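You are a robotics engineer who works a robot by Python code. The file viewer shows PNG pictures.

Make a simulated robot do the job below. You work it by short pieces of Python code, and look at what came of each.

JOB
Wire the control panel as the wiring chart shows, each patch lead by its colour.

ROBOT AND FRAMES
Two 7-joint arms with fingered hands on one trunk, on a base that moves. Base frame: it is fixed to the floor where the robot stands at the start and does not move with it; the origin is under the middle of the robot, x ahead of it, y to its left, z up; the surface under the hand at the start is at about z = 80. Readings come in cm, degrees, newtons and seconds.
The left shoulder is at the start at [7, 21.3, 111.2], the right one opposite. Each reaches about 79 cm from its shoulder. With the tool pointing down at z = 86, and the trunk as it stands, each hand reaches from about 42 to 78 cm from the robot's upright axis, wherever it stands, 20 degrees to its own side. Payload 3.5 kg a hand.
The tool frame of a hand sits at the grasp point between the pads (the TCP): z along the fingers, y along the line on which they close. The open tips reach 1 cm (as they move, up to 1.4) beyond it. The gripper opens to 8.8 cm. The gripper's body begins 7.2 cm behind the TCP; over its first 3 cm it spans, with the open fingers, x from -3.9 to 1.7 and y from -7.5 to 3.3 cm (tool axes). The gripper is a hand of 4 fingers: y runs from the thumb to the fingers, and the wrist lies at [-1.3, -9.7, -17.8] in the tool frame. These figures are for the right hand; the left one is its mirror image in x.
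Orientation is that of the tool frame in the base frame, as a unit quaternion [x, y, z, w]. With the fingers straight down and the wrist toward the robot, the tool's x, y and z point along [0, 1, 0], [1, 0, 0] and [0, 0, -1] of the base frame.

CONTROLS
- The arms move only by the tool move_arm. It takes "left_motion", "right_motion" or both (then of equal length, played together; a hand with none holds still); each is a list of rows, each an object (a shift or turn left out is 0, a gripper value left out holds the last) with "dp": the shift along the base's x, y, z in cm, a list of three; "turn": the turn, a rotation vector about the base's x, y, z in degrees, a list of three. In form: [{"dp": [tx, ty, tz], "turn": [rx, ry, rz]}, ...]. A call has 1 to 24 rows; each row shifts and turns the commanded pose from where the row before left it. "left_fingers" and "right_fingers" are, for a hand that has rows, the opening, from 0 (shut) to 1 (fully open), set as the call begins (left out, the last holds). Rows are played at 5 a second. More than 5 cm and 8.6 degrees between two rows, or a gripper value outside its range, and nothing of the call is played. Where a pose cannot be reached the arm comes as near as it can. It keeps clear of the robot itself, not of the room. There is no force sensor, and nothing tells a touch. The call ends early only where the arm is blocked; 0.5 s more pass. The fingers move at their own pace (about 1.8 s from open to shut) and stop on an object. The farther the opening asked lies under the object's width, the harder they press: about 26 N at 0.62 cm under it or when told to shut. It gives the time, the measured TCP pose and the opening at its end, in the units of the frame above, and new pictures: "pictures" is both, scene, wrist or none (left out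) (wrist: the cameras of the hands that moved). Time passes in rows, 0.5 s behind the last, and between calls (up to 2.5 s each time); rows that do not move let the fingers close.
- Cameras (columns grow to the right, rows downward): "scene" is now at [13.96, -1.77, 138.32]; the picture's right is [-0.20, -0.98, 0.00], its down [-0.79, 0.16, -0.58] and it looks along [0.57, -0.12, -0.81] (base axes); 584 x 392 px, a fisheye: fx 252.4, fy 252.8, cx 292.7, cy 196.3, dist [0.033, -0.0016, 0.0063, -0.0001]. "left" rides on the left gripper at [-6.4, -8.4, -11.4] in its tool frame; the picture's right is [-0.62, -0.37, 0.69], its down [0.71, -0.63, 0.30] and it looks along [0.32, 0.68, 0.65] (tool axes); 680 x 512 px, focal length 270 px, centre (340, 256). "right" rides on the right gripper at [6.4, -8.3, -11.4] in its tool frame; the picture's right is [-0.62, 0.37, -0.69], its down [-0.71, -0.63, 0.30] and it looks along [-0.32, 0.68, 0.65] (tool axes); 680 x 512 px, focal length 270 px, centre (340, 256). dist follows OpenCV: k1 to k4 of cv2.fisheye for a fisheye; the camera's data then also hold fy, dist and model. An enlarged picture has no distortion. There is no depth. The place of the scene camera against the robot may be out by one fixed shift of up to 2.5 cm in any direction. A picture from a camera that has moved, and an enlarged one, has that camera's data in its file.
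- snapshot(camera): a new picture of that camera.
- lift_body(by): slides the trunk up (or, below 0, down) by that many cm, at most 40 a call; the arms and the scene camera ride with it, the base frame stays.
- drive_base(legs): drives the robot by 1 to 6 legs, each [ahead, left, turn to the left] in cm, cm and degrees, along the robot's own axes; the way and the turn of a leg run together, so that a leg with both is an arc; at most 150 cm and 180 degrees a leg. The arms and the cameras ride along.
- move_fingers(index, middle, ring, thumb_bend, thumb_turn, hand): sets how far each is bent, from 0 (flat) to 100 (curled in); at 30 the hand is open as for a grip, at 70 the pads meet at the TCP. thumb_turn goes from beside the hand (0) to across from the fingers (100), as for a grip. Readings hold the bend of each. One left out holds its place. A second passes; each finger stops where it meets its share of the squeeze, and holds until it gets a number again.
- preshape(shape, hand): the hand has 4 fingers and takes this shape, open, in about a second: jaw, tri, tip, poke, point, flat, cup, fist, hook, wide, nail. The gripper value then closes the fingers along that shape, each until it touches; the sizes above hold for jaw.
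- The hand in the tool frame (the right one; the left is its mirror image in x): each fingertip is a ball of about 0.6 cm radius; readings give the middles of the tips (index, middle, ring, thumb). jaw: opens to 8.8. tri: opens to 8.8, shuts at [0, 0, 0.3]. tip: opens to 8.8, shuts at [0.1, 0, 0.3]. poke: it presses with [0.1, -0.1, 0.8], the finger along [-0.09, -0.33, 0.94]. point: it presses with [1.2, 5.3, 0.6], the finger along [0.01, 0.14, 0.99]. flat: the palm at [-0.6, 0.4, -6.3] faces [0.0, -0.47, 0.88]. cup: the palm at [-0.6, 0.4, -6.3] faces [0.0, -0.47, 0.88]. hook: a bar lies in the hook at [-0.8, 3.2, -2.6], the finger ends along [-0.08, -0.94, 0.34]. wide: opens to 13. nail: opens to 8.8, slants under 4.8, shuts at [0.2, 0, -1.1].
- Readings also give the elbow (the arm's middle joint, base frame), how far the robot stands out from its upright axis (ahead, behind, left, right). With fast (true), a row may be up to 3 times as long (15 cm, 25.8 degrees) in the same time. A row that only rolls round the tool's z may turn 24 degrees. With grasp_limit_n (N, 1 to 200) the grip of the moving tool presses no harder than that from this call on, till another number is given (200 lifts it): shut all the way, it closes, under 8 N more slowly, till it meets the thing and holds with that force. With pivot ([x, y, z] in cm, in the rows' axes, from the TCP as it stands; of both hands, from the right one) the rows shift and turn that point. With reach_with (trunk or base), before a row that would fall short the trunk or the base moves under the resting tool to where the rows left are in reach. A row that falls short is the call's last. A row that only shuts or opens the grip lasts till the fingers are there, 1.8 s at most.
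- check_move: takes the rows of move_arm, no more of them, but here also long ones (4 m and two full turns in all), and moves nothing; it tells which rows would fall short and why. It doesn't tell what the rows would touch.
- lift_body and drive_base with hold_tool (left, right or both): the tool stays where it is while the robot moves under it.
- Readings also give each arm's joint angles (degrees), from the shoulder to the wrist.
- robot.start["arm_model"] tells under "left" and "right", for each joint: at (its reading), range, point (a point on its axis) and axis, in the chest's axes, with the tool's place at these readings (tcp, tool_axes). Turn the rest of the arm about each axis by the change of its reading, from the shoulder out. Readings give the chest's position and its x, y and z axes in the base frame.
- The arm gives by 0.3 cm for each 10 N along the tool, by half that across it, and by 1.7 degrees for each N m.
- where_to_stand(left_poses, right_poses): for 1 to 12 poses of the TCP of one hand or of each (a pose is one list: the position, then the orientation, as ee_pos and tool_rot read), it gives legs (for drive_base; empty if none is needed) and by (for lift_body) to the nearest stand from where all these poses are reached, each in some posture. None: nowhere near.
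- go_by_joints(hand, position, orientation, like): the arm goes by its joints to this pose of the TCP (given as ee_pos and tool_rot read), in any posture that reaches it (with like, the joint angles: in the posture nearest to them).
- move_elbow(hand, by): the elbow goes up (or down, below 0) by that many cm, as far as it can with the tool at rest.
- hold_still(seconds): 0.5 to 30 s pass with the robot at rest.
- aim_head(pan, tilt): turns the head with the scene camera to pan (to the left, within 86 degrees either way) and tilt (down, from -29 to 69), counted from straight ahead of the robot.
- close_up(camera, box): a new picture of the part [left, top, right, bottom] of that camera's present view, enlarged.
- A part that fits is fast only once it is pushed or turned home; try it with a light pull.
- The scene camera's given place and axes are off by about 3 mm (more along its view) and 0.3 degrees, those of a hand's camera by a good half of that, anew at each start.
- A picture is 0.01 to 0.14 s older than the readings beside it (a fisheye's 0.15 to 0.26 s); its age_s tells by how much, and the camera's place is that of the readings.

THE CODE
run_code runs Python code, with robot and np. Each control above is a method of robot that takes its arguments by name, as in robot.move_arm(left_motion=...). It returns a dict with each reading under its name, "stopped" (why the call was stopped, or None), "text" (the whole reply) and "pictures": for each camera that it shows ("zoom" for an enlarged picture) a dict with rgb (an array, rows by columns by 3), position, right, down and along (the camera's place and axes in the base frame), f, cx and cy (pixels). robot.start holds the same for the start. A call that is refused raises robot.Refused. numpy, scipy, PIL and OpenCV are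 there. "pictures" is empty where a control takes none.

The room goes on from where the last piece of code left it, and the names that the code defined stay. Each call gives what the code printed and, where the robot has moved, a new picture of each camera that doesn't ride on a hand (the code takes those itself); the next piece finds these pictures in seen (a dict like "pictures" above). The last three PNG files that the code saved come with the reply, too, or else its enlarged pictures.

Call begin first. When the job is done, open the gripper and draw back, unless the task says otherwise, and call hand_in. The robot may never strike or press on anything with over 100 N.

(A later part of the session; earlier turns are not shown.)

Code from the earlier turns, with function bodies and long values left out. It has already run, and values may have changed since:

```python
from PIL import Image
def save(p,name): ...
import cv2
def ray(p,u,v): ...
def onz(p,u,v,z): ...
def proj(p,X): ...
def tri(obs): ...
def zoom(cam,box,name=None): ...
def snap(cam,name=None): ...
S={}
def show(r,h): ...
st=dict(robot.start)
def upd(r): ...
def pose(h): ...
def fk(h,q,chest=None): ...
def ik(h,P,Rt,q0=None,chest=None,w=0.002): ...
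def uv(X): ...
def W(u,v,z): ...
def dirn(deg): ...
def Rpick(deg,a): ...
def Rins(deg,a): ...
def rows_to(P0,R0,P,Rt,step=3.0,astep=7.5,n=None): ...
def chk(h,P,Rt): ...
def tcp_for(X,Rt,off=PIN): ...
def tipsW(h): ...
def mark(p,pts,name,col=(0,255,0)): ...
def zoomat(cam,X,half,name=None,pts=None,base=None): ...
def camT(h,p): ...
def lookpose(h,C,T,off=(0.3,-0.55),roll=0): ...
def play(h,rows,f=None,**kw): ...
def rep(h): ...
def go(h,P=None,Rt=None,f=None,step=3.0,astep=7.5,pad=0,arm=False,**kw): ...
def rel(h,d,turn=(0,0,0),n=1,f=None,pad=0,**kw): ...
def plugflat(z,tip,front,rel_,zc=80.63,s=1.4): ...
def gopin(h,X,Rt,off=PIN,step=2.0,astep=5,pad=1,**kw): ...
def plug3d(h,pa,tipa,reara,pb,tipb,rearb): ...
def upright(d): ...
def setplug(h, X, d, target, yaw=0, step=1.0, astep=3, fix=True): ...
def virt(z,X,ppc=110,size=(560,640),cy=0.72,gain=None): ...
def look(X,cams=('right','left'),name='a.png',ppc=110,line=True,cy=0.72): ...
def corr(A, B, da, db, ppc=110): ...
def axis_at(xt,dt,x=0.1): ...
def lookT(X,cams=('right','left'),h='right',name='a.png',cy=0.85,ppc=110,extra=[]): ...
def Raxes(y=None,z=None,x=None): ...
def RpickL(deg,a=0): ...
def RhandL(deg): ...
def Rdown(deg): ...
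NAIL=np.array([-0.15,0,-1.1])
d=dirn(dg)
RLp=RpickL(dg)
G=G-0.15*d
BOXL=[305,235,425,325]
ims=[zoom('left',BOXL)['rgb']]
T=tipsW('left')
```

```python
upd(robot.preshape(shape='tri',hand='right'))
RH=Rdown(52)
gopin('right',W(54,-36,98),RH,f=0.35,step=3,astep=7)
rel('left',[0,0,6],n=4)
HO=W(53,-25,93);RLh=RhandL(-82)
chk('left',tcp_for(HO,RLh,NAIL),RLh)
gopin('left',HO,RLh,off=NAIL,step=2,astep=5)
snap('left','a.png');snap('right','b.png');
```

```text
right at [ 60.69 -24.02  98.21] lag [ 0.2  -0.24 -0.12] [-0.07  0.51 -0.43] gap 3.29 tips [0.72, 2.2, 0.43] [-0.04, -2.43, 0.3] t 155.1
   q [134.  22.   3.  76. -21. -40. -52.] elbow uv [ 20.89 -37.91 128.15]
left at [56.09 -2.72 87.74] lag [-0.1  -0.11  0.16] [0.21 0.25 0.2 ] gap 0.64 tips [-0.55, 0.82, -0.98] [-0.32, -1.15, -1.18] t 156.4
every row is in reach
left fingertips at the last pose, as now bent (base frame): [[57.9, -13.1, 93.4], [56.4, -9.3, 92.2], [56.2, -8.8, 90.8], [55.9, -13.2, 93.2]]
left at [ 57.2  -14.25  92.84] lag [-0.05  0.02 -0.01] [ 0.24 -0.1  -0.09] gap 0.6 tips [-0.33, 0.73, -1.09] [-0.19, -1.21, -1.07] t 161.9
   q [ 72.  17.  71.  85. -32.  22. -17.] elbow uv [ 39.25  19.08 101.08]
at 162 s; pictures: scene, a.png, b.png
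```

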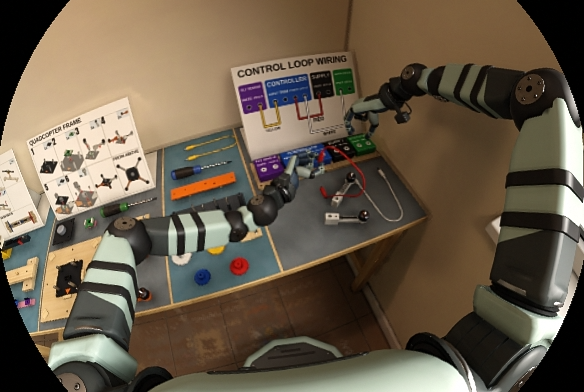

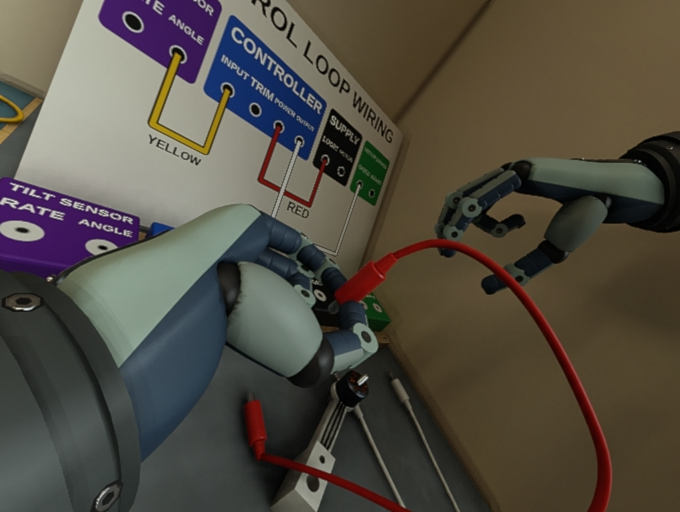

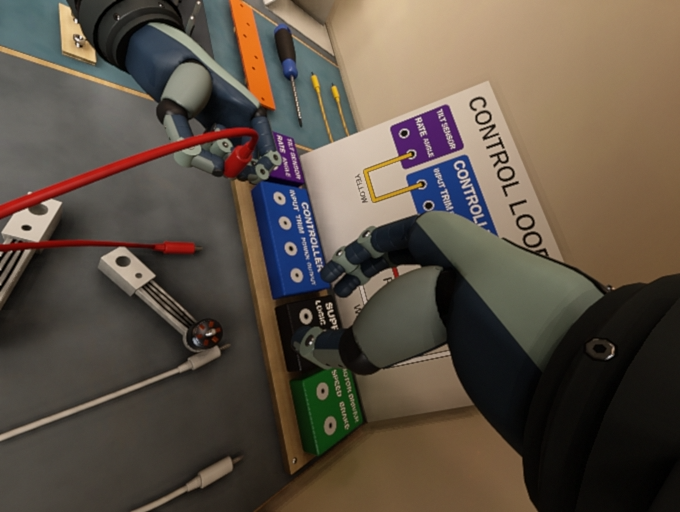

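```python
wl=snap('left');wr=snap('right')
zs=zoom('scene',[280,120,400,240],'a.png')
for n,a,b in [('relief end',(388,262),(248,143)),('free tip',(249,392),(203,248)),('free rear',(262,456),(156,245))]: 
    X,e=tri([(wl,*a),(wr,*b)]);print(n,uv(X),e)
def curve(pa,ptsa,pb,ptsb):
    # for each point of a, the best match along the polyline of b
    B_=np.vstack([np.linspace(ptsb[i],ptsb[i+1],30) for i in range(len(ptsb)-1)]);out=[]
    for a in ptsa:
        rs=[tri([(pa,*a),(pb,*b)]) for b in B_];k=int(np.argmin([sum(r[1]) for r in rs]));out.append(rs[k][0]);print(a,uv(rs[k][0]),rs[k][1])
    return out
curve(wl,[(410,249),(440,243),(480,256),(520,290),(560,350)],wr,[(248,143),(254,135),(245,131),(215,135),(160,152),(80,180),(0,211)])
Xp=HO+[0,0,0.3]
A,B=look(Xp,name='b.png',cy=0.7,line=False)
```

```text
relief end [ 52.67 -24.93  96.24] [0.12, 0.12]
free tip [ 54.94 -26.84  80.34] [0.14, 0.14]
free rear [ 50.47 -26.58  80.65] [0.03, 0.03]
(410, 249) [ 52.44 -25.2   97.41] [0.13, 0.13]
(440, 243) [ 51.87 -26.    98.41] [0.26, 0.26]
(480, 256) [ 50.8  -27.26  99.33] [0.0, 0.0]
(520, 290) [ 48.74 -27.85  99.35] [0.02, 0.02]
(560, 350) [ 46.26 -29.08  98.57] [0.01, 0.01]
at 163 s; pictures: a.png, b.png
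```

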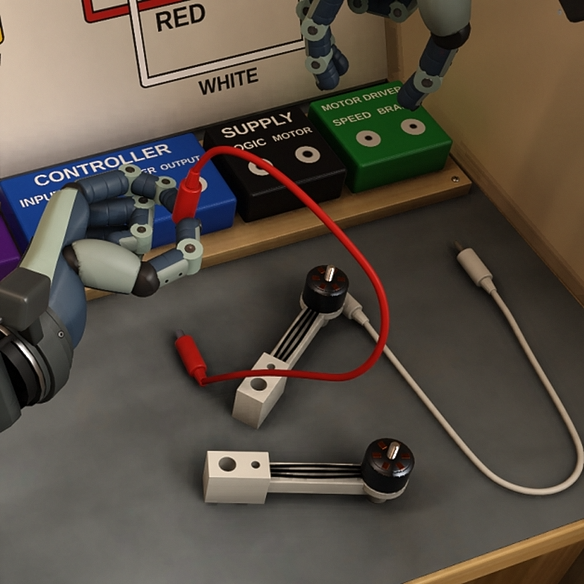

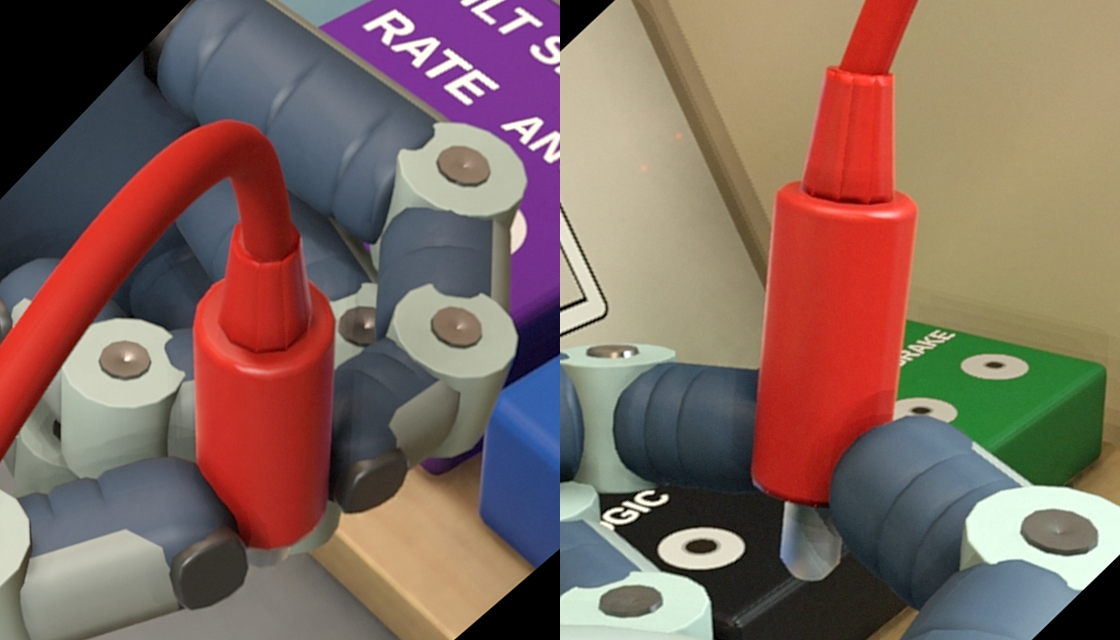

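```python
def axis3d(pa,a0,a1,pb,b0,b1):
    # a1,b1: the same point (relief end); a0,b0: any point on the axis toward the pin
    X,e=tri([(pa,*a1),(pb,*b1)])
    na=np.cross(ray(pa,*a0)[1],ray(pa,*a1)[1]);nb=np.cross(ray(pb,*b0)[1],ray(pb,*b1)[1])
    na/=np.linalg.norm(na);nb/=np.linalg.norm(nb);d=np.cross(na,nb);s=np.linalg.norm(d);d/=s
    if d@(ray(pa,*a0)[1]-ray(pa,*a1)[1])<0:d=-d
    print('rear',X,uv(X),e,'dir',d,'tilt',round(np.degrees(np.arccos(-d[2])),1),'cond',round(s,2));return X,d
Xr,d=axis3d(A,(263,520),(265,246),B,(249,579),(300,70))
print(tipsW('left')[[0,3]])
RH=upright(d).inv()*Rdown(65)
Gc=Xr+d*(3.67-1.85)   # where the right pad centres go
CH=np.array([0,0.05,0.3])
gopin('right',Gc+RH.apply([-8,0,-1]),RH,off=CH,f=0.33,step=2)
gopin('right',Gc+RH.apply([-3,0,-0.6]),RH,off=CH,step=1.2)
snap('left','a.png');snap('right','b.png');
```

```text
rear [ 56.91 -13.51  96.5 ] [ 52.75 -25.27  96.5 ] [0.28, 0.28] dir [ 0.04  0.1  -0.99] tilt 6.0 cond 0.95
[[ 57.77 -13.07  93.18]
 [ 55.85 -13.36  93.03]]
right at [ 64.27 -16.98  95.98] lag [ 0.11 -0.1   0.06] [-0.08  0.51 -0.18] gap 2.94 tips [0.75, 2.0, 0.33] [-0.06, -2.14, 0.31] t 164.1
   q [118.  20.  17.  58. -26. -48. -55.] elbow uv [ 25.8  -37.2  122.09]
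right at [ 59.75 -15.03  95.62] lag [ 0.11 -0.3   0.06] [ 0.02  0.38 -0.33] gap 2.94 tips [0.75, 2.0, 0.33] [-0.06, -2.14, 0.31] t 165.4
   q [128.  20.  11.  78. -26. -36. -57.] elbow uv [ 23.57 -36.42 126.1 ]
at 165 s; pictures: scene, a.png, b.png
```

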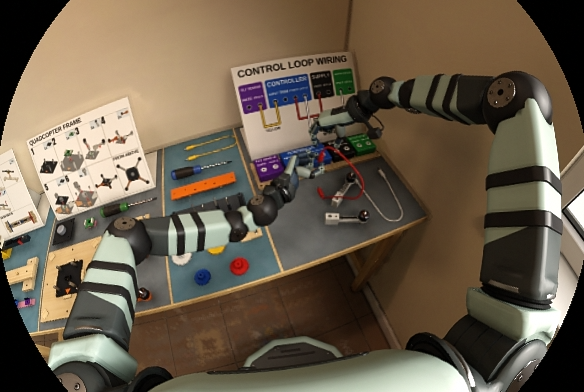

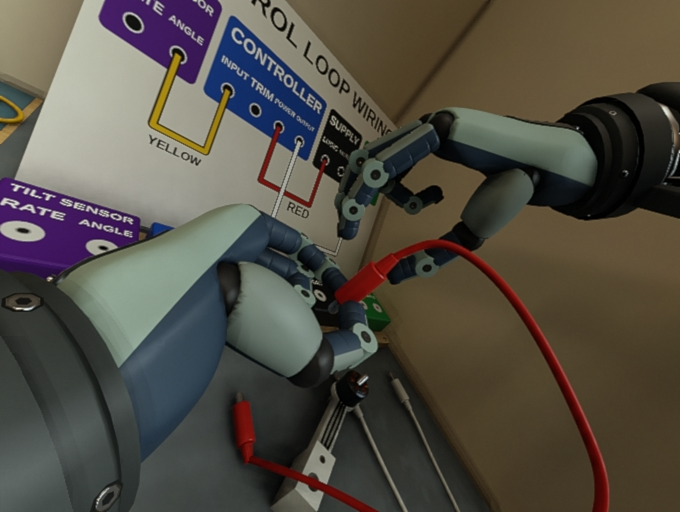

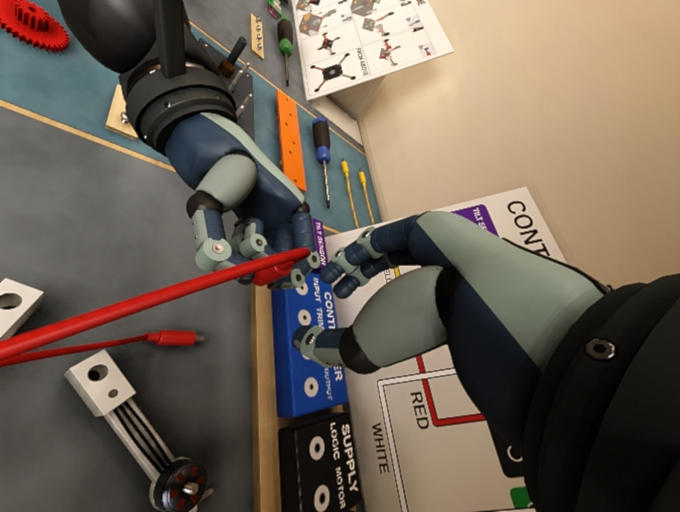

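```python
gopin('right',Gc+RH.apply([0,0,-0.5]),RH,off=CH,step=0.7)
def lookC(X,name='a.png',cy=0.6,ppc=90):
    out=look(X,('right','left'),name,ppc,cy=cy,line=False);im=np.array(Image.open(name));T=tipsW('right');P,Rt=pose('right')
    for i,p in enumerate(out):
        for Q in [T[0],T[1],T[3]]:
            u=proj(p,Q)
            if 0<=u[0]<560: cv2.drawMarker(im,(int(u[0])+560*i,int(u[1])),(255,0,255),cv2.MARKER_CROSS,12,1)
        for s in np.arange(-2,3.1,0.5):
            u=proj(p,P+Rt.apply(CH+[0,0,s]))
            if 0<=u[0]<560: cv2.circle(im,(int(u[0])+560*i,int(u[1])),5 if s==0 else 2,(255,255,0),1)
    Image.fromarray(im).save(name);return out
A,B=lookC(Gc)
```

```text
right at [ 57.11 -13.59  95.47] lag [ 0.18 -0.14 -0.01] [ 0.04  0.49 -0.18] gap 2.94 tips [0.75, 2.0, 0.33] [-0.06, -2.14, 0.31] t 167.0
   q [133.  19.  10.  87. -25. -31. -58.] elbow uv [ 22.2  -36.03 128.21]
at 167 s; pictures: scene, a.png
```

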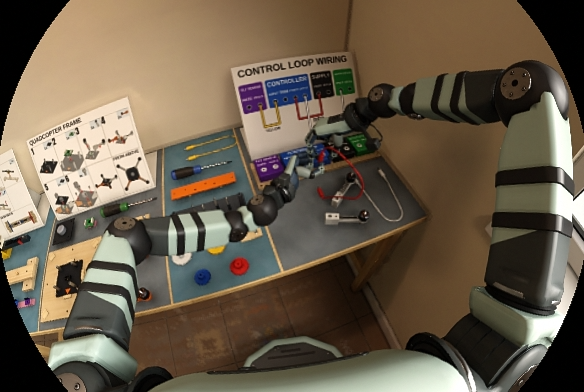

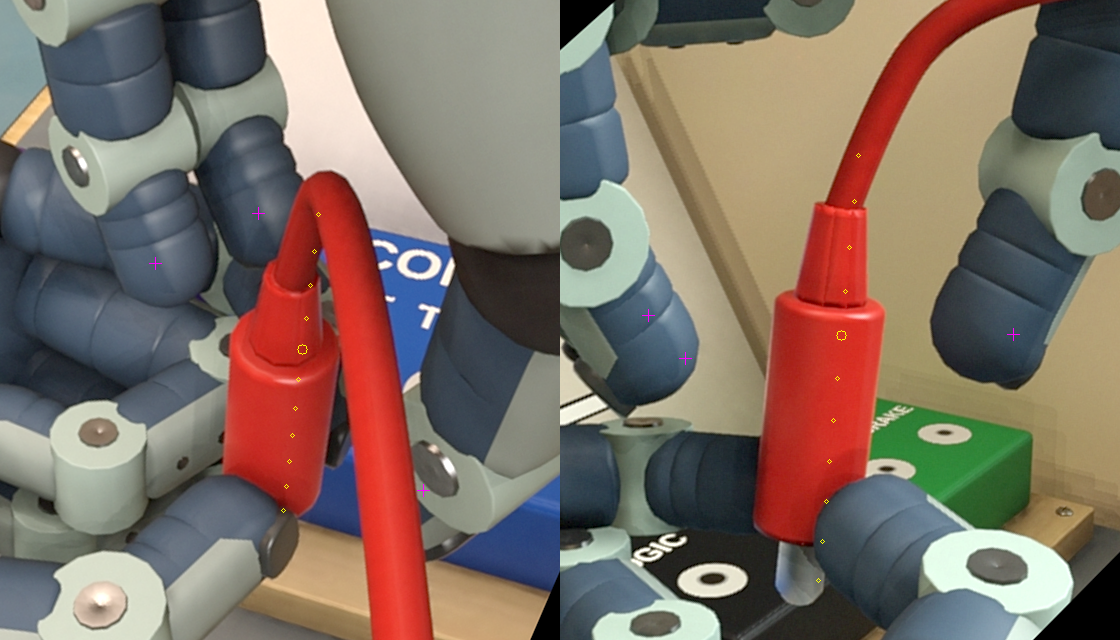

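```python
c=corr(A,B,-19,12,ppc=90)
rel('right',c+0.4*d,n=2)
rel('right',[0,0,0],n=8,f=0.0,grasp_limit_n=5)
A,B=lookC(Gc);print(st['right_fingertips'])
```

```text
corr [-0.27  0.08]
right at [ 56.76 -13.43  95.18] lag [ 0.09 -0.1   0.1 ] [ 0.04  0.5  -0.43] gap 2.94 tips [0.75, 2.0, 0.33] [-0.06, -2.14, 0.31] t 167.7
right at [ 56.75 -13.45  95.19] lag [ 0.08 -0.12  0.11] [-0.07  0.52 -0.43] gap 0.22 tips [0.81, 0.9, 0.25] [0.01, -0.91, 0.3] t 170.5
[[0.81, 0.9, 0.25], [-0.81, 0.59, 0.4], [-2.1, -0.47, -5.28], [0.01, -0.91, 0.3]]
at 171 s; pictures: scene, a.png
```

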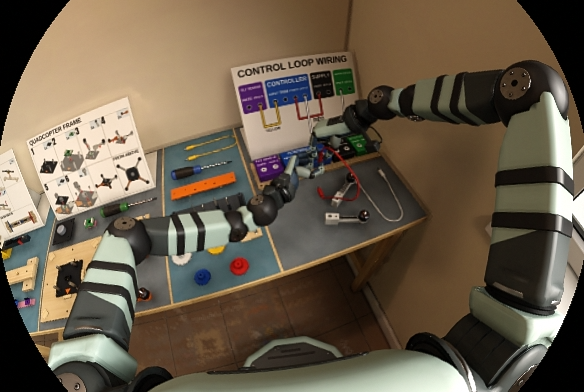

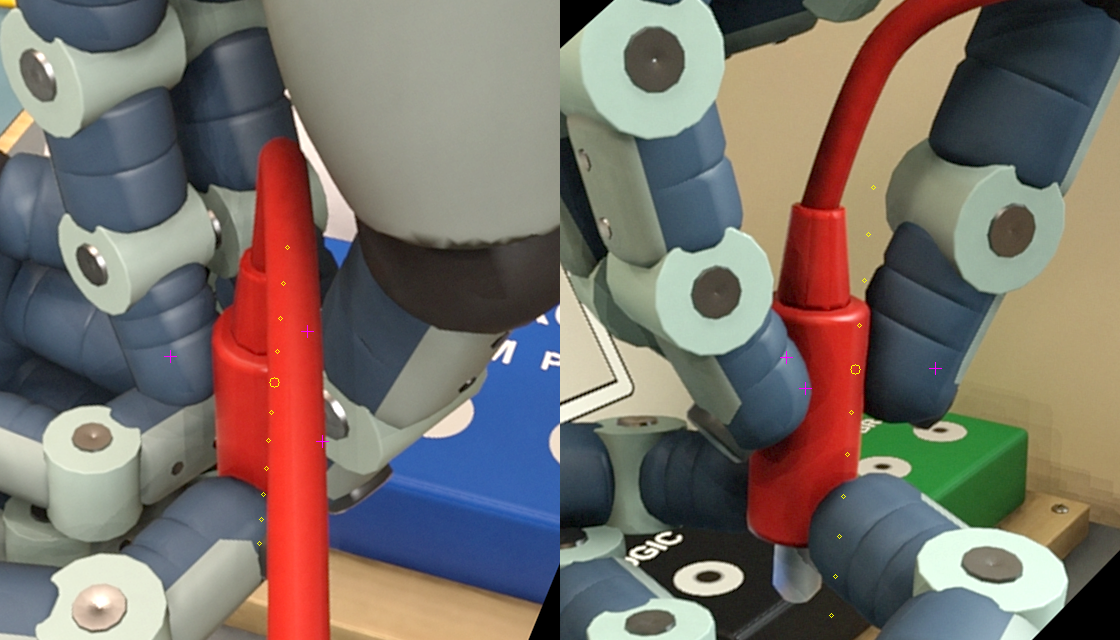

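```python
rel('right',[0,0,0],n=3,f=0.0,grasp_limit_n=10)
rel('left',[0,0,0],n=5,f=0.33)
rel('left',RLh.apply([0,0,-1.5])+[0,0,-0.8],n=2)
rel('left',RLh.apply([0,0,-4]),n=3,pad=1)
A,B=lookC(Gc);print(st['right_fingertips'])
```

```text
right at [ 56.79 -13.47  95.19] lag [ 0.12 -0.14  0.11] [ 0.13  0.35 -0.32] gap 0.18 tips [0.81, 0.9, 0.25] [0.01, -0.91, 0.3] t 171.6
left at [ 57.17 -14.28  92.97] lag [-0.08 -0.01  0.12] [ 0.3  -0.15 -0.03] gap 2.92 tips [-0.05, 2.13, -1.08] [-0.22, -2.07, -1.08] t 173.7
left at [ 57.11 -12.74  92.16] lag [0.07 0.05 0.11] [ 0.3  -0.15 -0.03] gap 2.92 tips [-0.05, 2.13, -1.08] [-0.22, -2.07, -1.08] t 174.7
left at [56.46 -8.79 92.16] lag [-0.03  0.04  0.11] [ 0.3  -0.15 -0.03] gap 2.92 tips [-0.05, 2.13, -1.08] [-0.22, -2.07, -1.08] t 175.9
[[0.7, 1.16, 0.39], [-0.76, 0.07, 0.09], [-2.14, -0.42, -5.52], [0.11, -0.77, 0.35]]
at 176 s; pictures: scene, a.png
```

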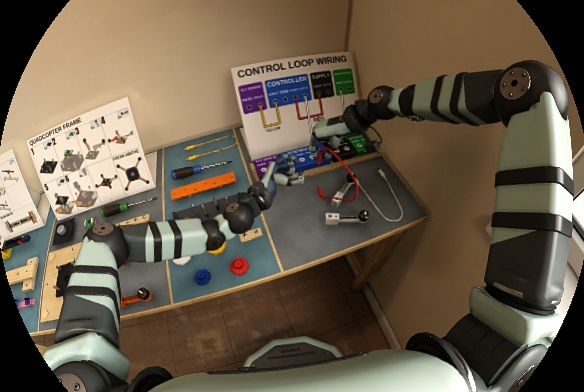

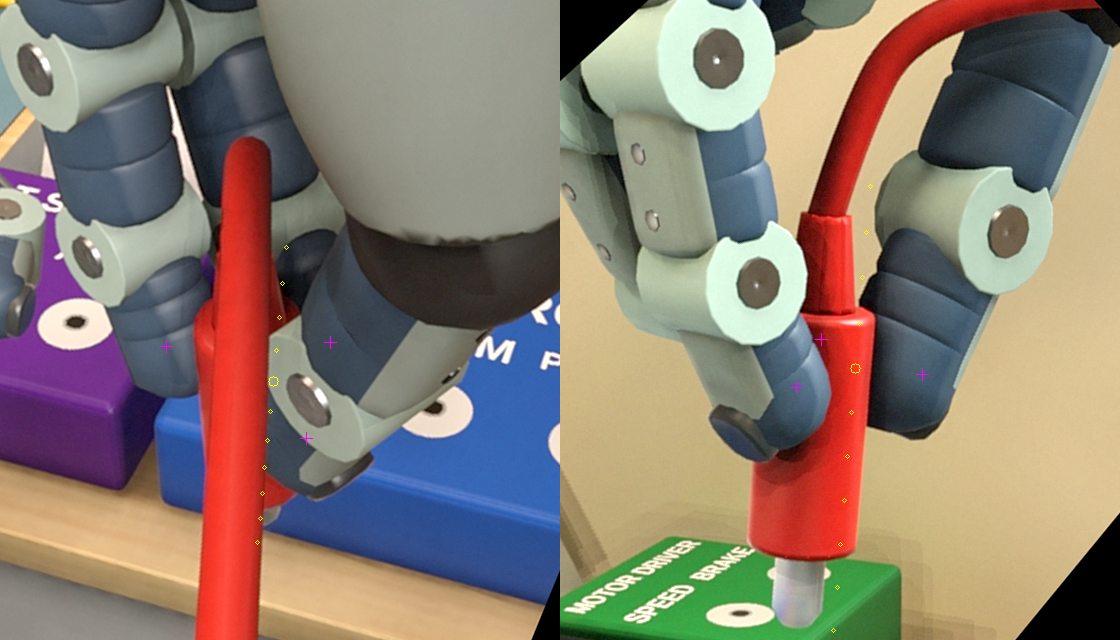

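```python
print(st['right_bend'])
for i in range(2):
    upd(robot.hold_still(seconds=2));print(st['right_bend'],st['right_fingertips'],st['right_finger_gap'])
A,B=lookC(Gc)
```

```text
[65.0, 72.0, 100.0, 70.0, 100.0]
[64.0, 71.0, 100.0, 70.0, 100.0] [[0.82, 1.17, 0.38], [-0.72, 0.13, 0.19], [-2.14, -0.42, -5.52], [0.11, -0.77, 0.35]] 0.11
[64.0, 71.0, 100.0, 70.0, 100.0] [[0.82, 1.17, 0.38], [-0.72, 0.13, 0.19], [-2.14, -0.42, -5.52], [0.11, -0.77, 0.35]] 0.11
at 180 s; pictures: scene, a.png
```

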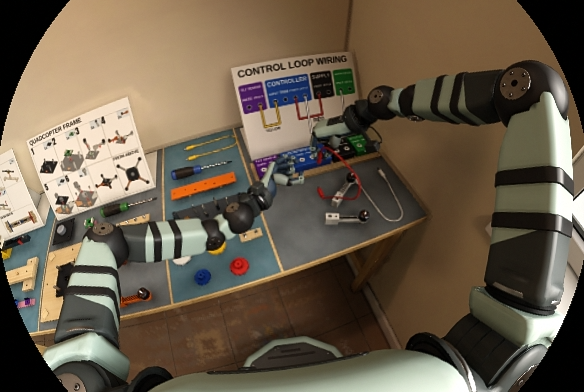

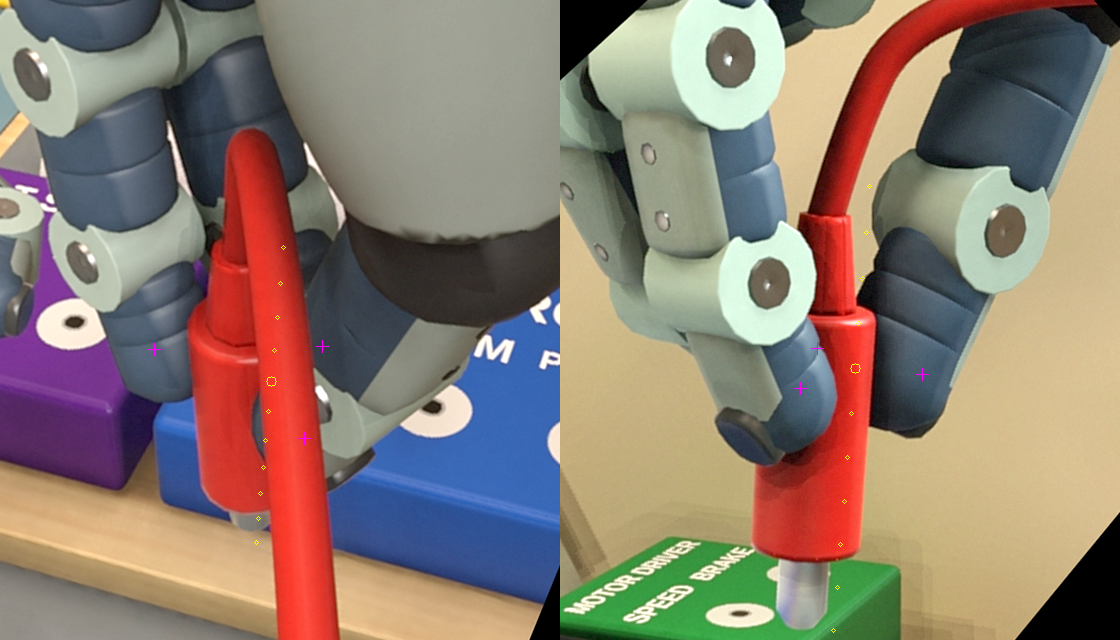

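```python
PLo,RLo=lookpose('left',W(55,-7,96.5),W(63.8,-36.7,84),off=(0.5,-0.3))
print(uv(PLo),'wrist',uv(PLo+RLo.apply([1.3,-9.7,-17.8])),RLo.as_matrix())
q,e,pts=ik('left',PLo,RLo);print(q,e,uv(pts[3]))
rel('left',[0,4,2],n=2)
go('left',PLo,RLo,arm=True)
TIPC=np.array([0.35,0.2,0.3+1.8+0.88])
Rins_=Rdown(50)
gopin('right',S['LOGIC']+[0,0,6],Rins_,off=TIPC,step=1.5,astep=3)
gopin('right',S['LOGIC']+[0,0,1.5],Rins_,off=TIPC,step=1.0,astep=3,pad=3)
A,B=look(S['LOGIC'],name='a.png',cy=0.8,ppc=100)
snap('left','b.png');snap('right','c.png');
```

```text
[ 66.02 -15.12  89.7 ] wrist [ 59.73   0.98 100.36] [[ 0.73  0.65  0.24]
 [ 0.67 -0.6  -0.43]
 [-0.14  0.48 -0.87]]
[101.39  13.87  37.91  64.45 -18.71  -6.47 -51.78] 0.0009113454095059645 [ 40.97  18.34 114.56]
left at [56.39 -4.88 94.24] lag [-0.1  -0.05  0.19] [ 0.18 -0.05 -0.03] gap 2.92 tips [-0.05, 2.13, -1.08] [-0.22, -2.07, -1.08] t 181.2
left at [67.75 -0.75 90.04] lag [0.02 0.02 0.34] [ 0.19 -0.16  0.  ] gap 2.92 tips [-0.05, 2.13, -1.08] [-0.22, -2.07, -1.08] t 184.0
   q [101.  16.  43.  66. -15.  -7. -56.] elbow uv [ 41.08  19.34 114.53]
right at [ 70.68 -22.89  92.88] lag [ 0.42 -0.19 -0.08] [-0.24  0.33 -0.13] gap 0.11 tips [0.82, 1.17, 0.38] [-0.04, -0.77, 0.21] t 187.2
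   q [ 98.  15.  24.  19. -14. -62. -52.] elbow uv [ 29.03 -35.12 112.42]
right at [ 70.67 -22.96  88.46] lag [ 0.41 -0.26 -0.  ] [-0.24  0.33 -0.13] gap 0.02 tips [0.78, 1.21, 0.43] [0.1, -0.56, 0.32] t 189.5
   q [ 92.  14.  28.  16. -11. -60. -57.] elbow uv [ 29.27 -34.52 109.02]
at 189 s; pictures: scene, a.png, b.png, c.png
```

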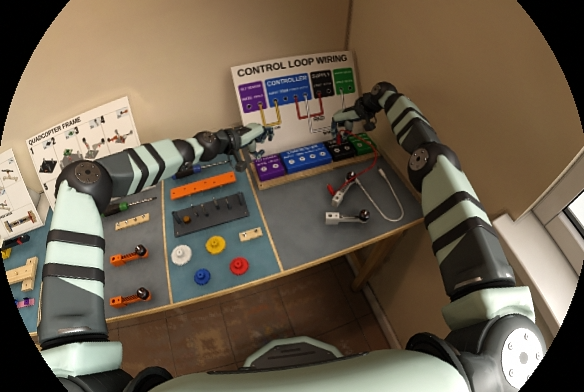

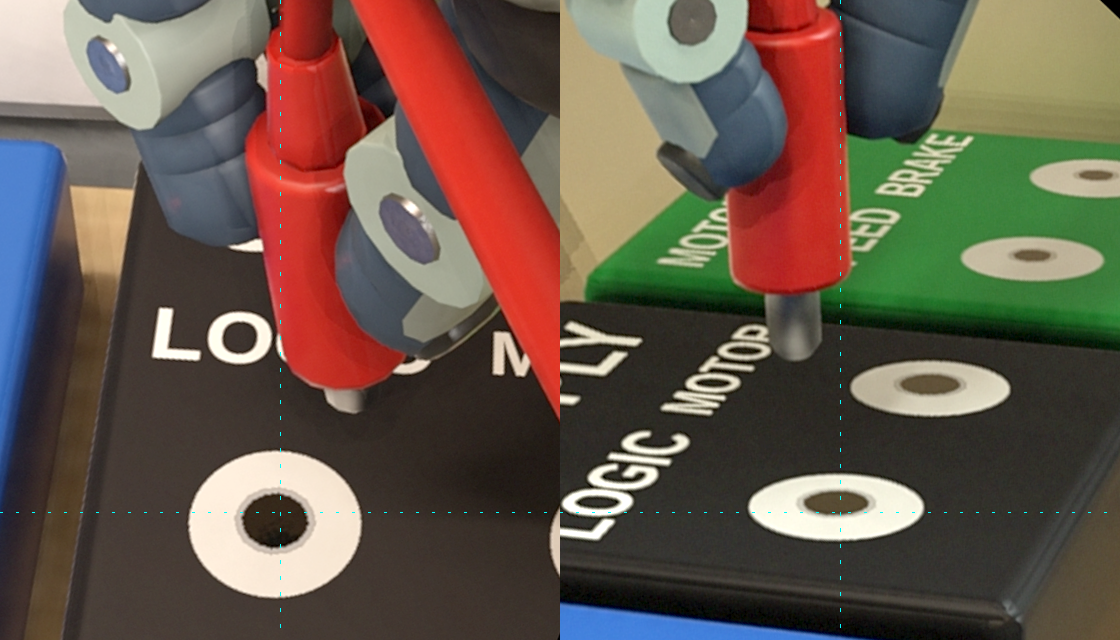

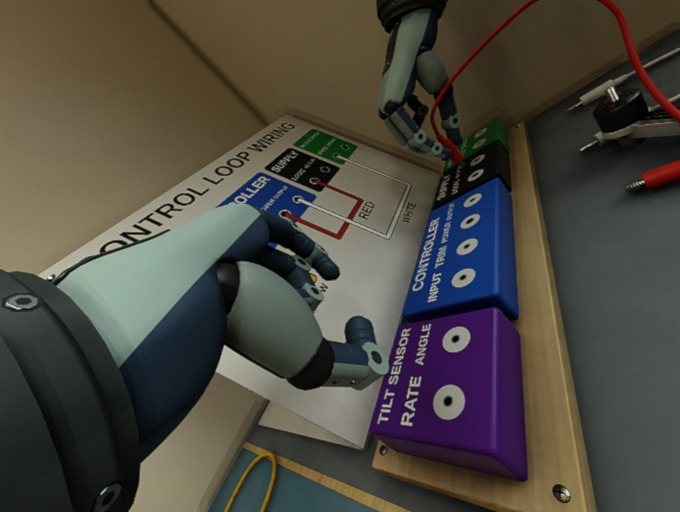

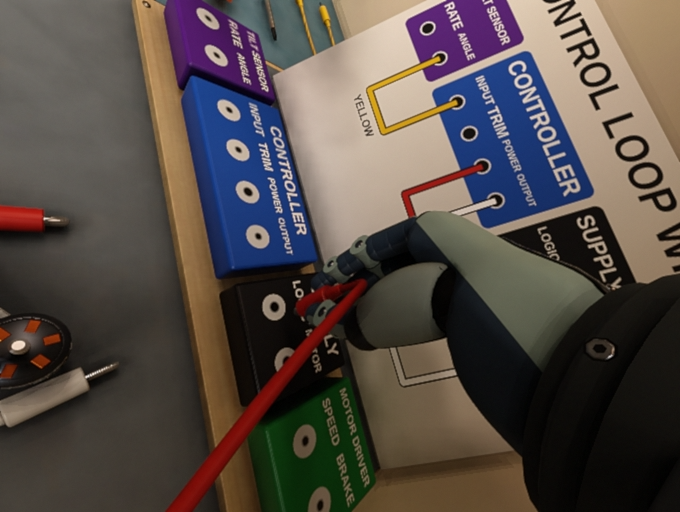

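```python
X,d,xt,dt=plug3d('right',A,(348,408),(304,47),B,(236,360),(222,25))
Hx,e=tri([(A,275,520),(B,276,503)]);print('hole',Hx,e)
setplug('right',X,d,Hx+[0,0,0.45],yaw=-12)
A,B=look(Hx,name='a.png',cy=0.8,ppc=110);print(st['right_fingertips'])
```

```text
tip [ 70.79 -22.8   85.26] uv [ 64.34 -37.3   85.26] [0.11, 0.11] dir [ 0.02 -0.1  -0.99] tilt 5.9 cond 0.99 | tool tip [0.01 0.22 3.2 ] dir [-0.08 -0.06  1.  ] a 94.7
hole [ 70.07 -22.29  84.05] [0.08, 0.08]
right at [ 69.65 -22.64  87.6 ] lag [ 0.15 -0.16 -0.07] [-0.31  0.61 -0.12] gap 0.03 tips [0.86, 1.11, 0.41] [0.03, -0.56, 0.16] t 191.1
   q [104.  21.  22.  44. -12. -40. -46.] elbow uv [ 27.48 -37.34 114.71]
[[0.86, 1.11, 0.41], [-0.78, 0.08, 0.22], [-2.14, -0.42, -5.52], [0.03, -0.56, 0.16]]
at 191 s; pictures: scene, a.png
```

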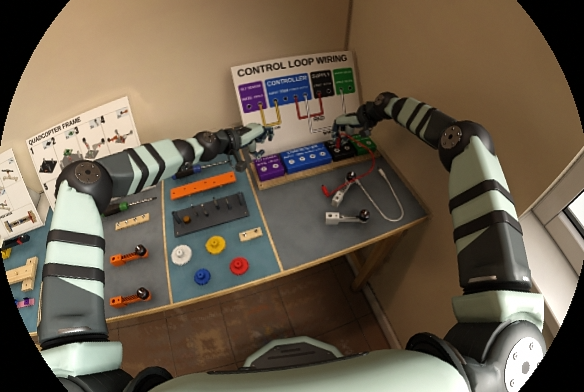

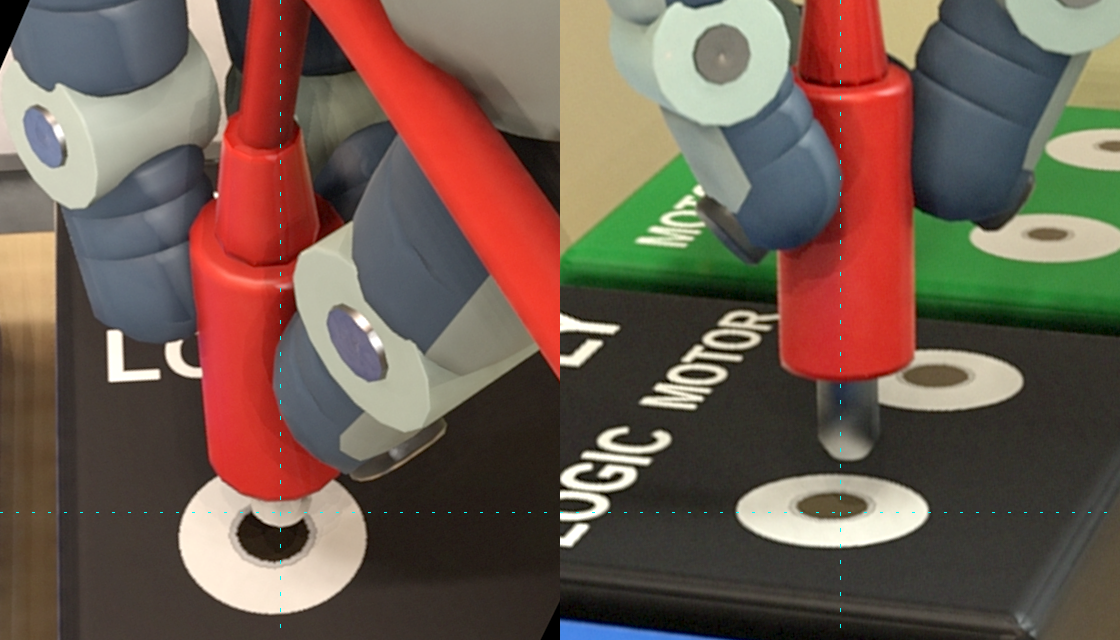

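```python
X,d,xt,dt=plug3d('right',A,(281,522),(262,135),B,(288,459),(284,85))
c=corr(A,B,-8,-16)
setplug('right',X,d,X+c+[0,0,-0.25])
A,B=look(Hx,name='a.png',cy=0.8,ppc=110)
```

```text
tip [ 69.85 -22.32  84.48] uv [ 63.53 -36.63  84.48] [0.17, 0.17] dir [ 0.   -0.03 -1.  ] tilt 1.7 cond 0.95 | tool tip [-0.12  0.19  3.14] dir [-0.11 -0.07  0.99] a 96.2
corr [0.12 0.09]
right at [ 69.77 -22.7   87.26] lag [ 0.14 -0.22 -0.15] [-0.14  0.26 -0.02] gap 0.03 tips [0.86, 1.11, 0.41] [0.03, -0.56, 0.16] t 192.1
   q [102.  22.  24.  42. -13. -41. -46.] elbow uv [ 27.83 -37.49 113.85]
at 192 s; pictures: scene, a.png
```

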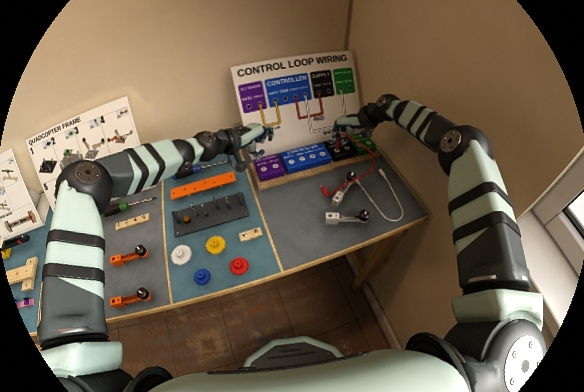

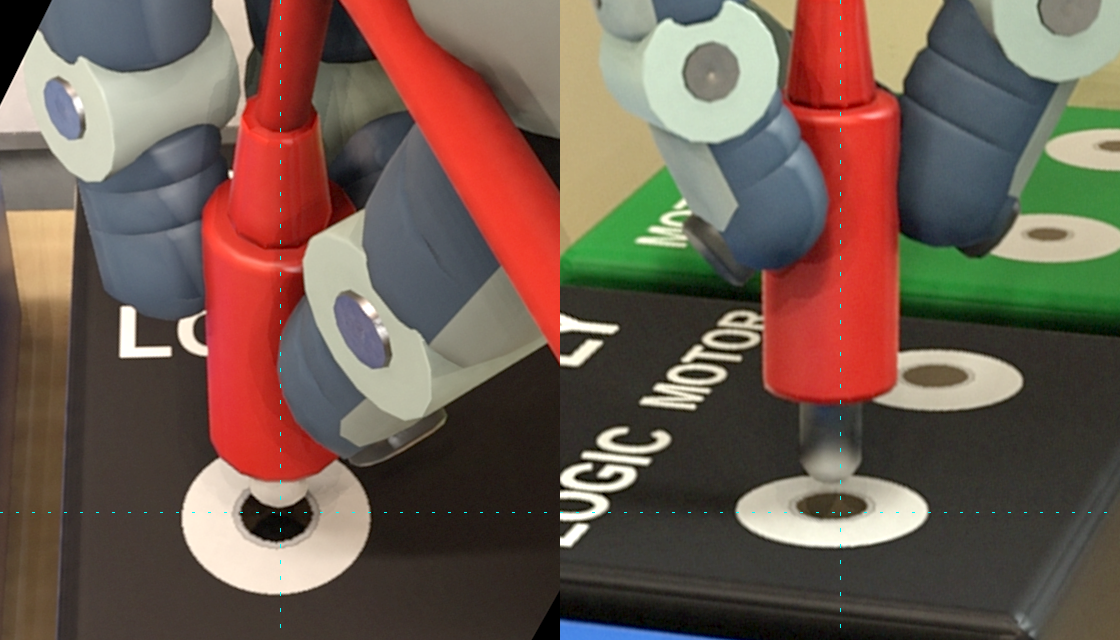

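```python
c=corr(A,B,-2,1)
rel('right',c+[0,0,-0.2],n=1)
rel('right',[0,0,-0.5],n=3,pad=1)
A,B=look(Hx,name='a.png',cy=0.8,ppc=110);print(st['right_fingertips'])
```

```text
corr [-0.02  0.02]
right at [ 69.63 -22.65  87.07] lag [ 0.02 -0.19 -0.14] [-0.14  0.26 -0.02] gap 0.03 tips [0.86, 1.11, 0.41] [0.03, -0.56, 0.16] t 193.4
right at [ 69.71 -22.61  86.84] lag [ 0.1  -0.15  0.13] [-0.14  0.26 -0.02] gap 0.0 tips [0.86, 1.11, 0.41] [-0.09, -0.54, 0.23] t 194.6
[[0.86, 1.11, 0.41], [-0.77, 0.08, 0.17], [-2.14, -0.42, -5.52], [-0.09, -0.54, 0.23]]
at 195 s; pictures: scene, a.png
```

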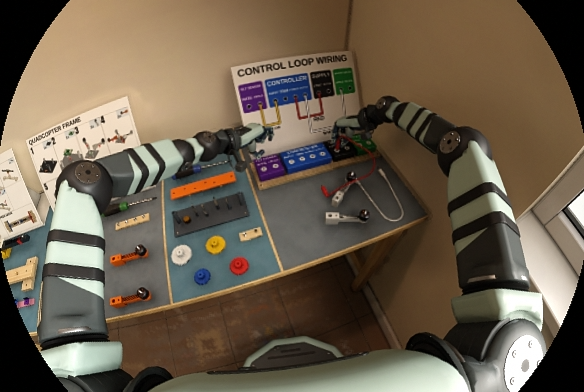

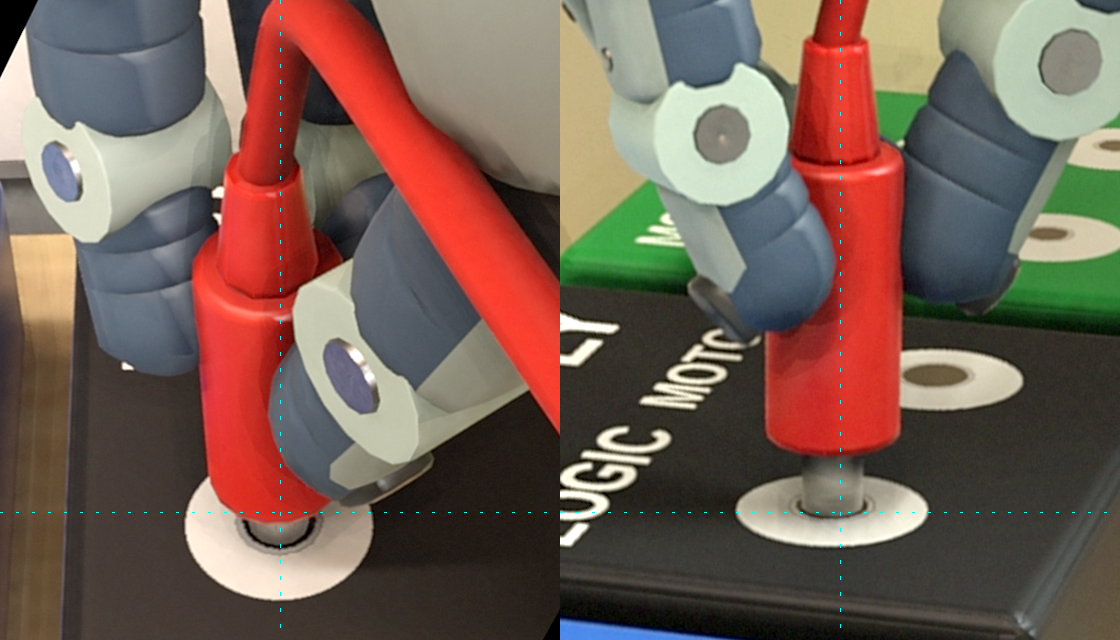

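```python
rel('right',[0,0,-0.4],n=3,pad=1)
A,B=look(Hx,name='a.png',cy=0.8,ppc=110);print(st['right_fingertips'])
```

```text
right at [ 69.79 -22.59  86.52] lag [ 0.18 -0.13  0.21] [-0.19  0.15  0.07] gap 0.0 tips [0.79, 1.22, 0.41] [-0.09, -0.54, 0.23] t 195.8
[[0.79, 1.22, 0.41], [-0.77, 0.01, 0.08], [-2.14, -0.42, -5.52], [-0.09, -0.54, 0.23]]
at 196 s; pictures: scene, a.png
```

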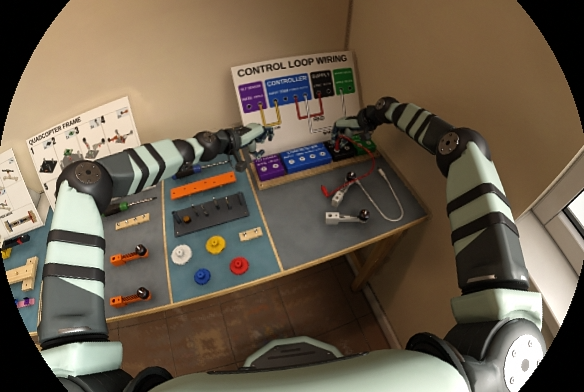

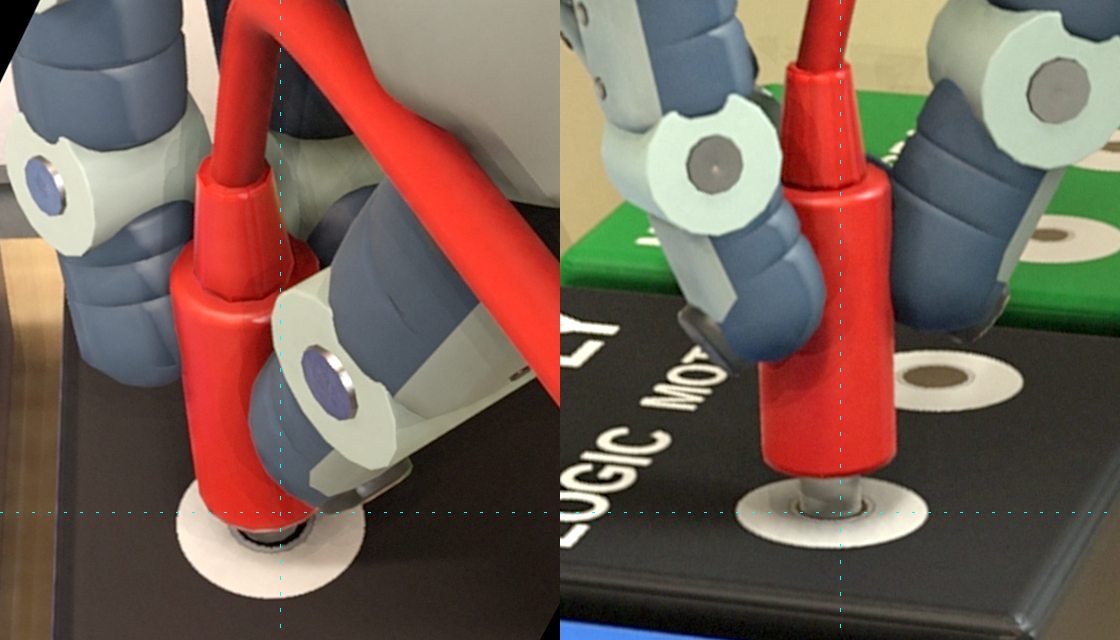

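```python
c=corr(A,B,15,7)
rel('right',c+[0,0,-0.35],n=3,pad=1)
A,B=look(Hx,name='a.png',cy=0.8,ppc=110);print(st['right_fingertips'])
```

```text
corr [ 0.   -0.14]
right at [ 69.86 -22.79  86.53] lag [ 0.25 -0.19  0.57] [ 0.17 -0.16  0.05] gap 0.0 tips [0.95, 1.22, 0.38] [-0.09, -0.54, 0.23] t 196.6
[[0.95, 1.22, 0.38], [-0.77, 0.01, 0.08], [-2.14, -0.42, -5.52], [-0.09, -0.54, 0.23]]
at 197 s; pictures: scene, a.png
```

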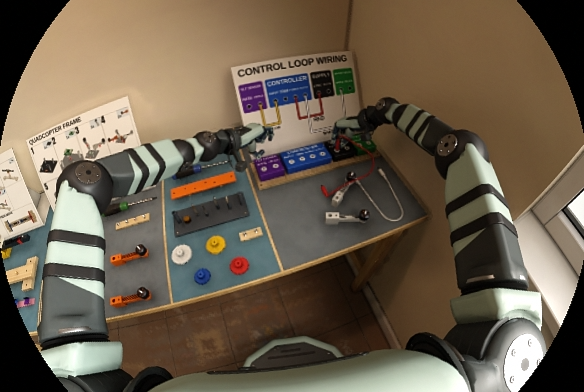

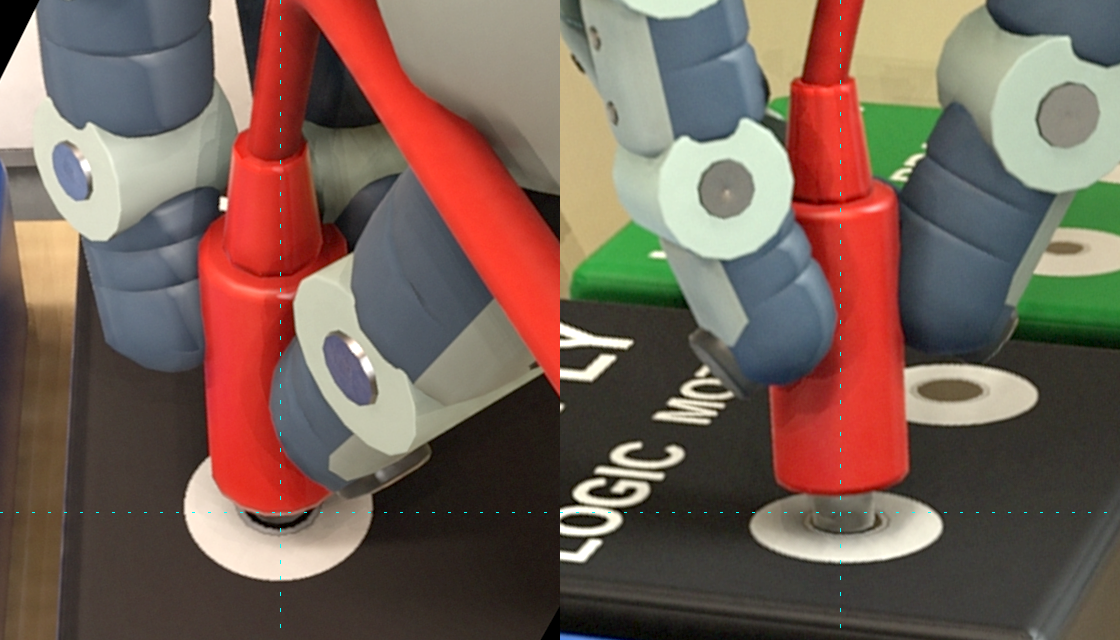

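```python
c=corr(A,B,5,11)
rel('right',c+[0,0,0.15],n=2)
rel('right',[0,0,0],n=3,f=0.0,grasp_limit_n=18)
A,B=look(Hx,name='a.png',cy=0.8,ppc=110);print(st['right_fingertips'])
rel('right',[0,0,-0.4],n=3,pad=1)
A,B=look(Hx,name='b.png',cy=0.8,ppc=110);print(st['right_fingertips'])
```

```text
corr [-0.08 -0.06]
right at [ 69.71 -22.68  86.52] lag [ 0.18 -0.02  0.41] [0.02 0.05 0.07] gap 0.0 tips [0.95, 1.22, 0.38] [-0.09, -0.54, 0.23] t 197.7
right at [ 69.55 -22.68  86.39] lag [ 0.02 -0.02  0.28] [-0.03  0.19  0.18] gap 0.0 tips [0.81, 1.3, 0.56] [0.2, -0.44, 0.18] t 198.3
[[0.81, 1.3, 0.56], [-0.74, -0.16, 0.1], [-2.14, -0.42, -5.52], [0.2, -0.44, 0.18]]
right at [ 69.54 -22.77  86.27] lag [ 0.01 -0.11  0.56] [ 0.07 -0.11  0.06] gap 0.0 tips [0.86, 1.29, 0.46] [0.1, -0.35, 0.09] t 200.0
[[0.86, 1.29, 0.46], [-0.83, -0.25, -0.06], [-2.14, -0.42, -5.52], [0.1, -0.35, 0.09]]
at 200 s; pictures: scene, a.png, b.png
```

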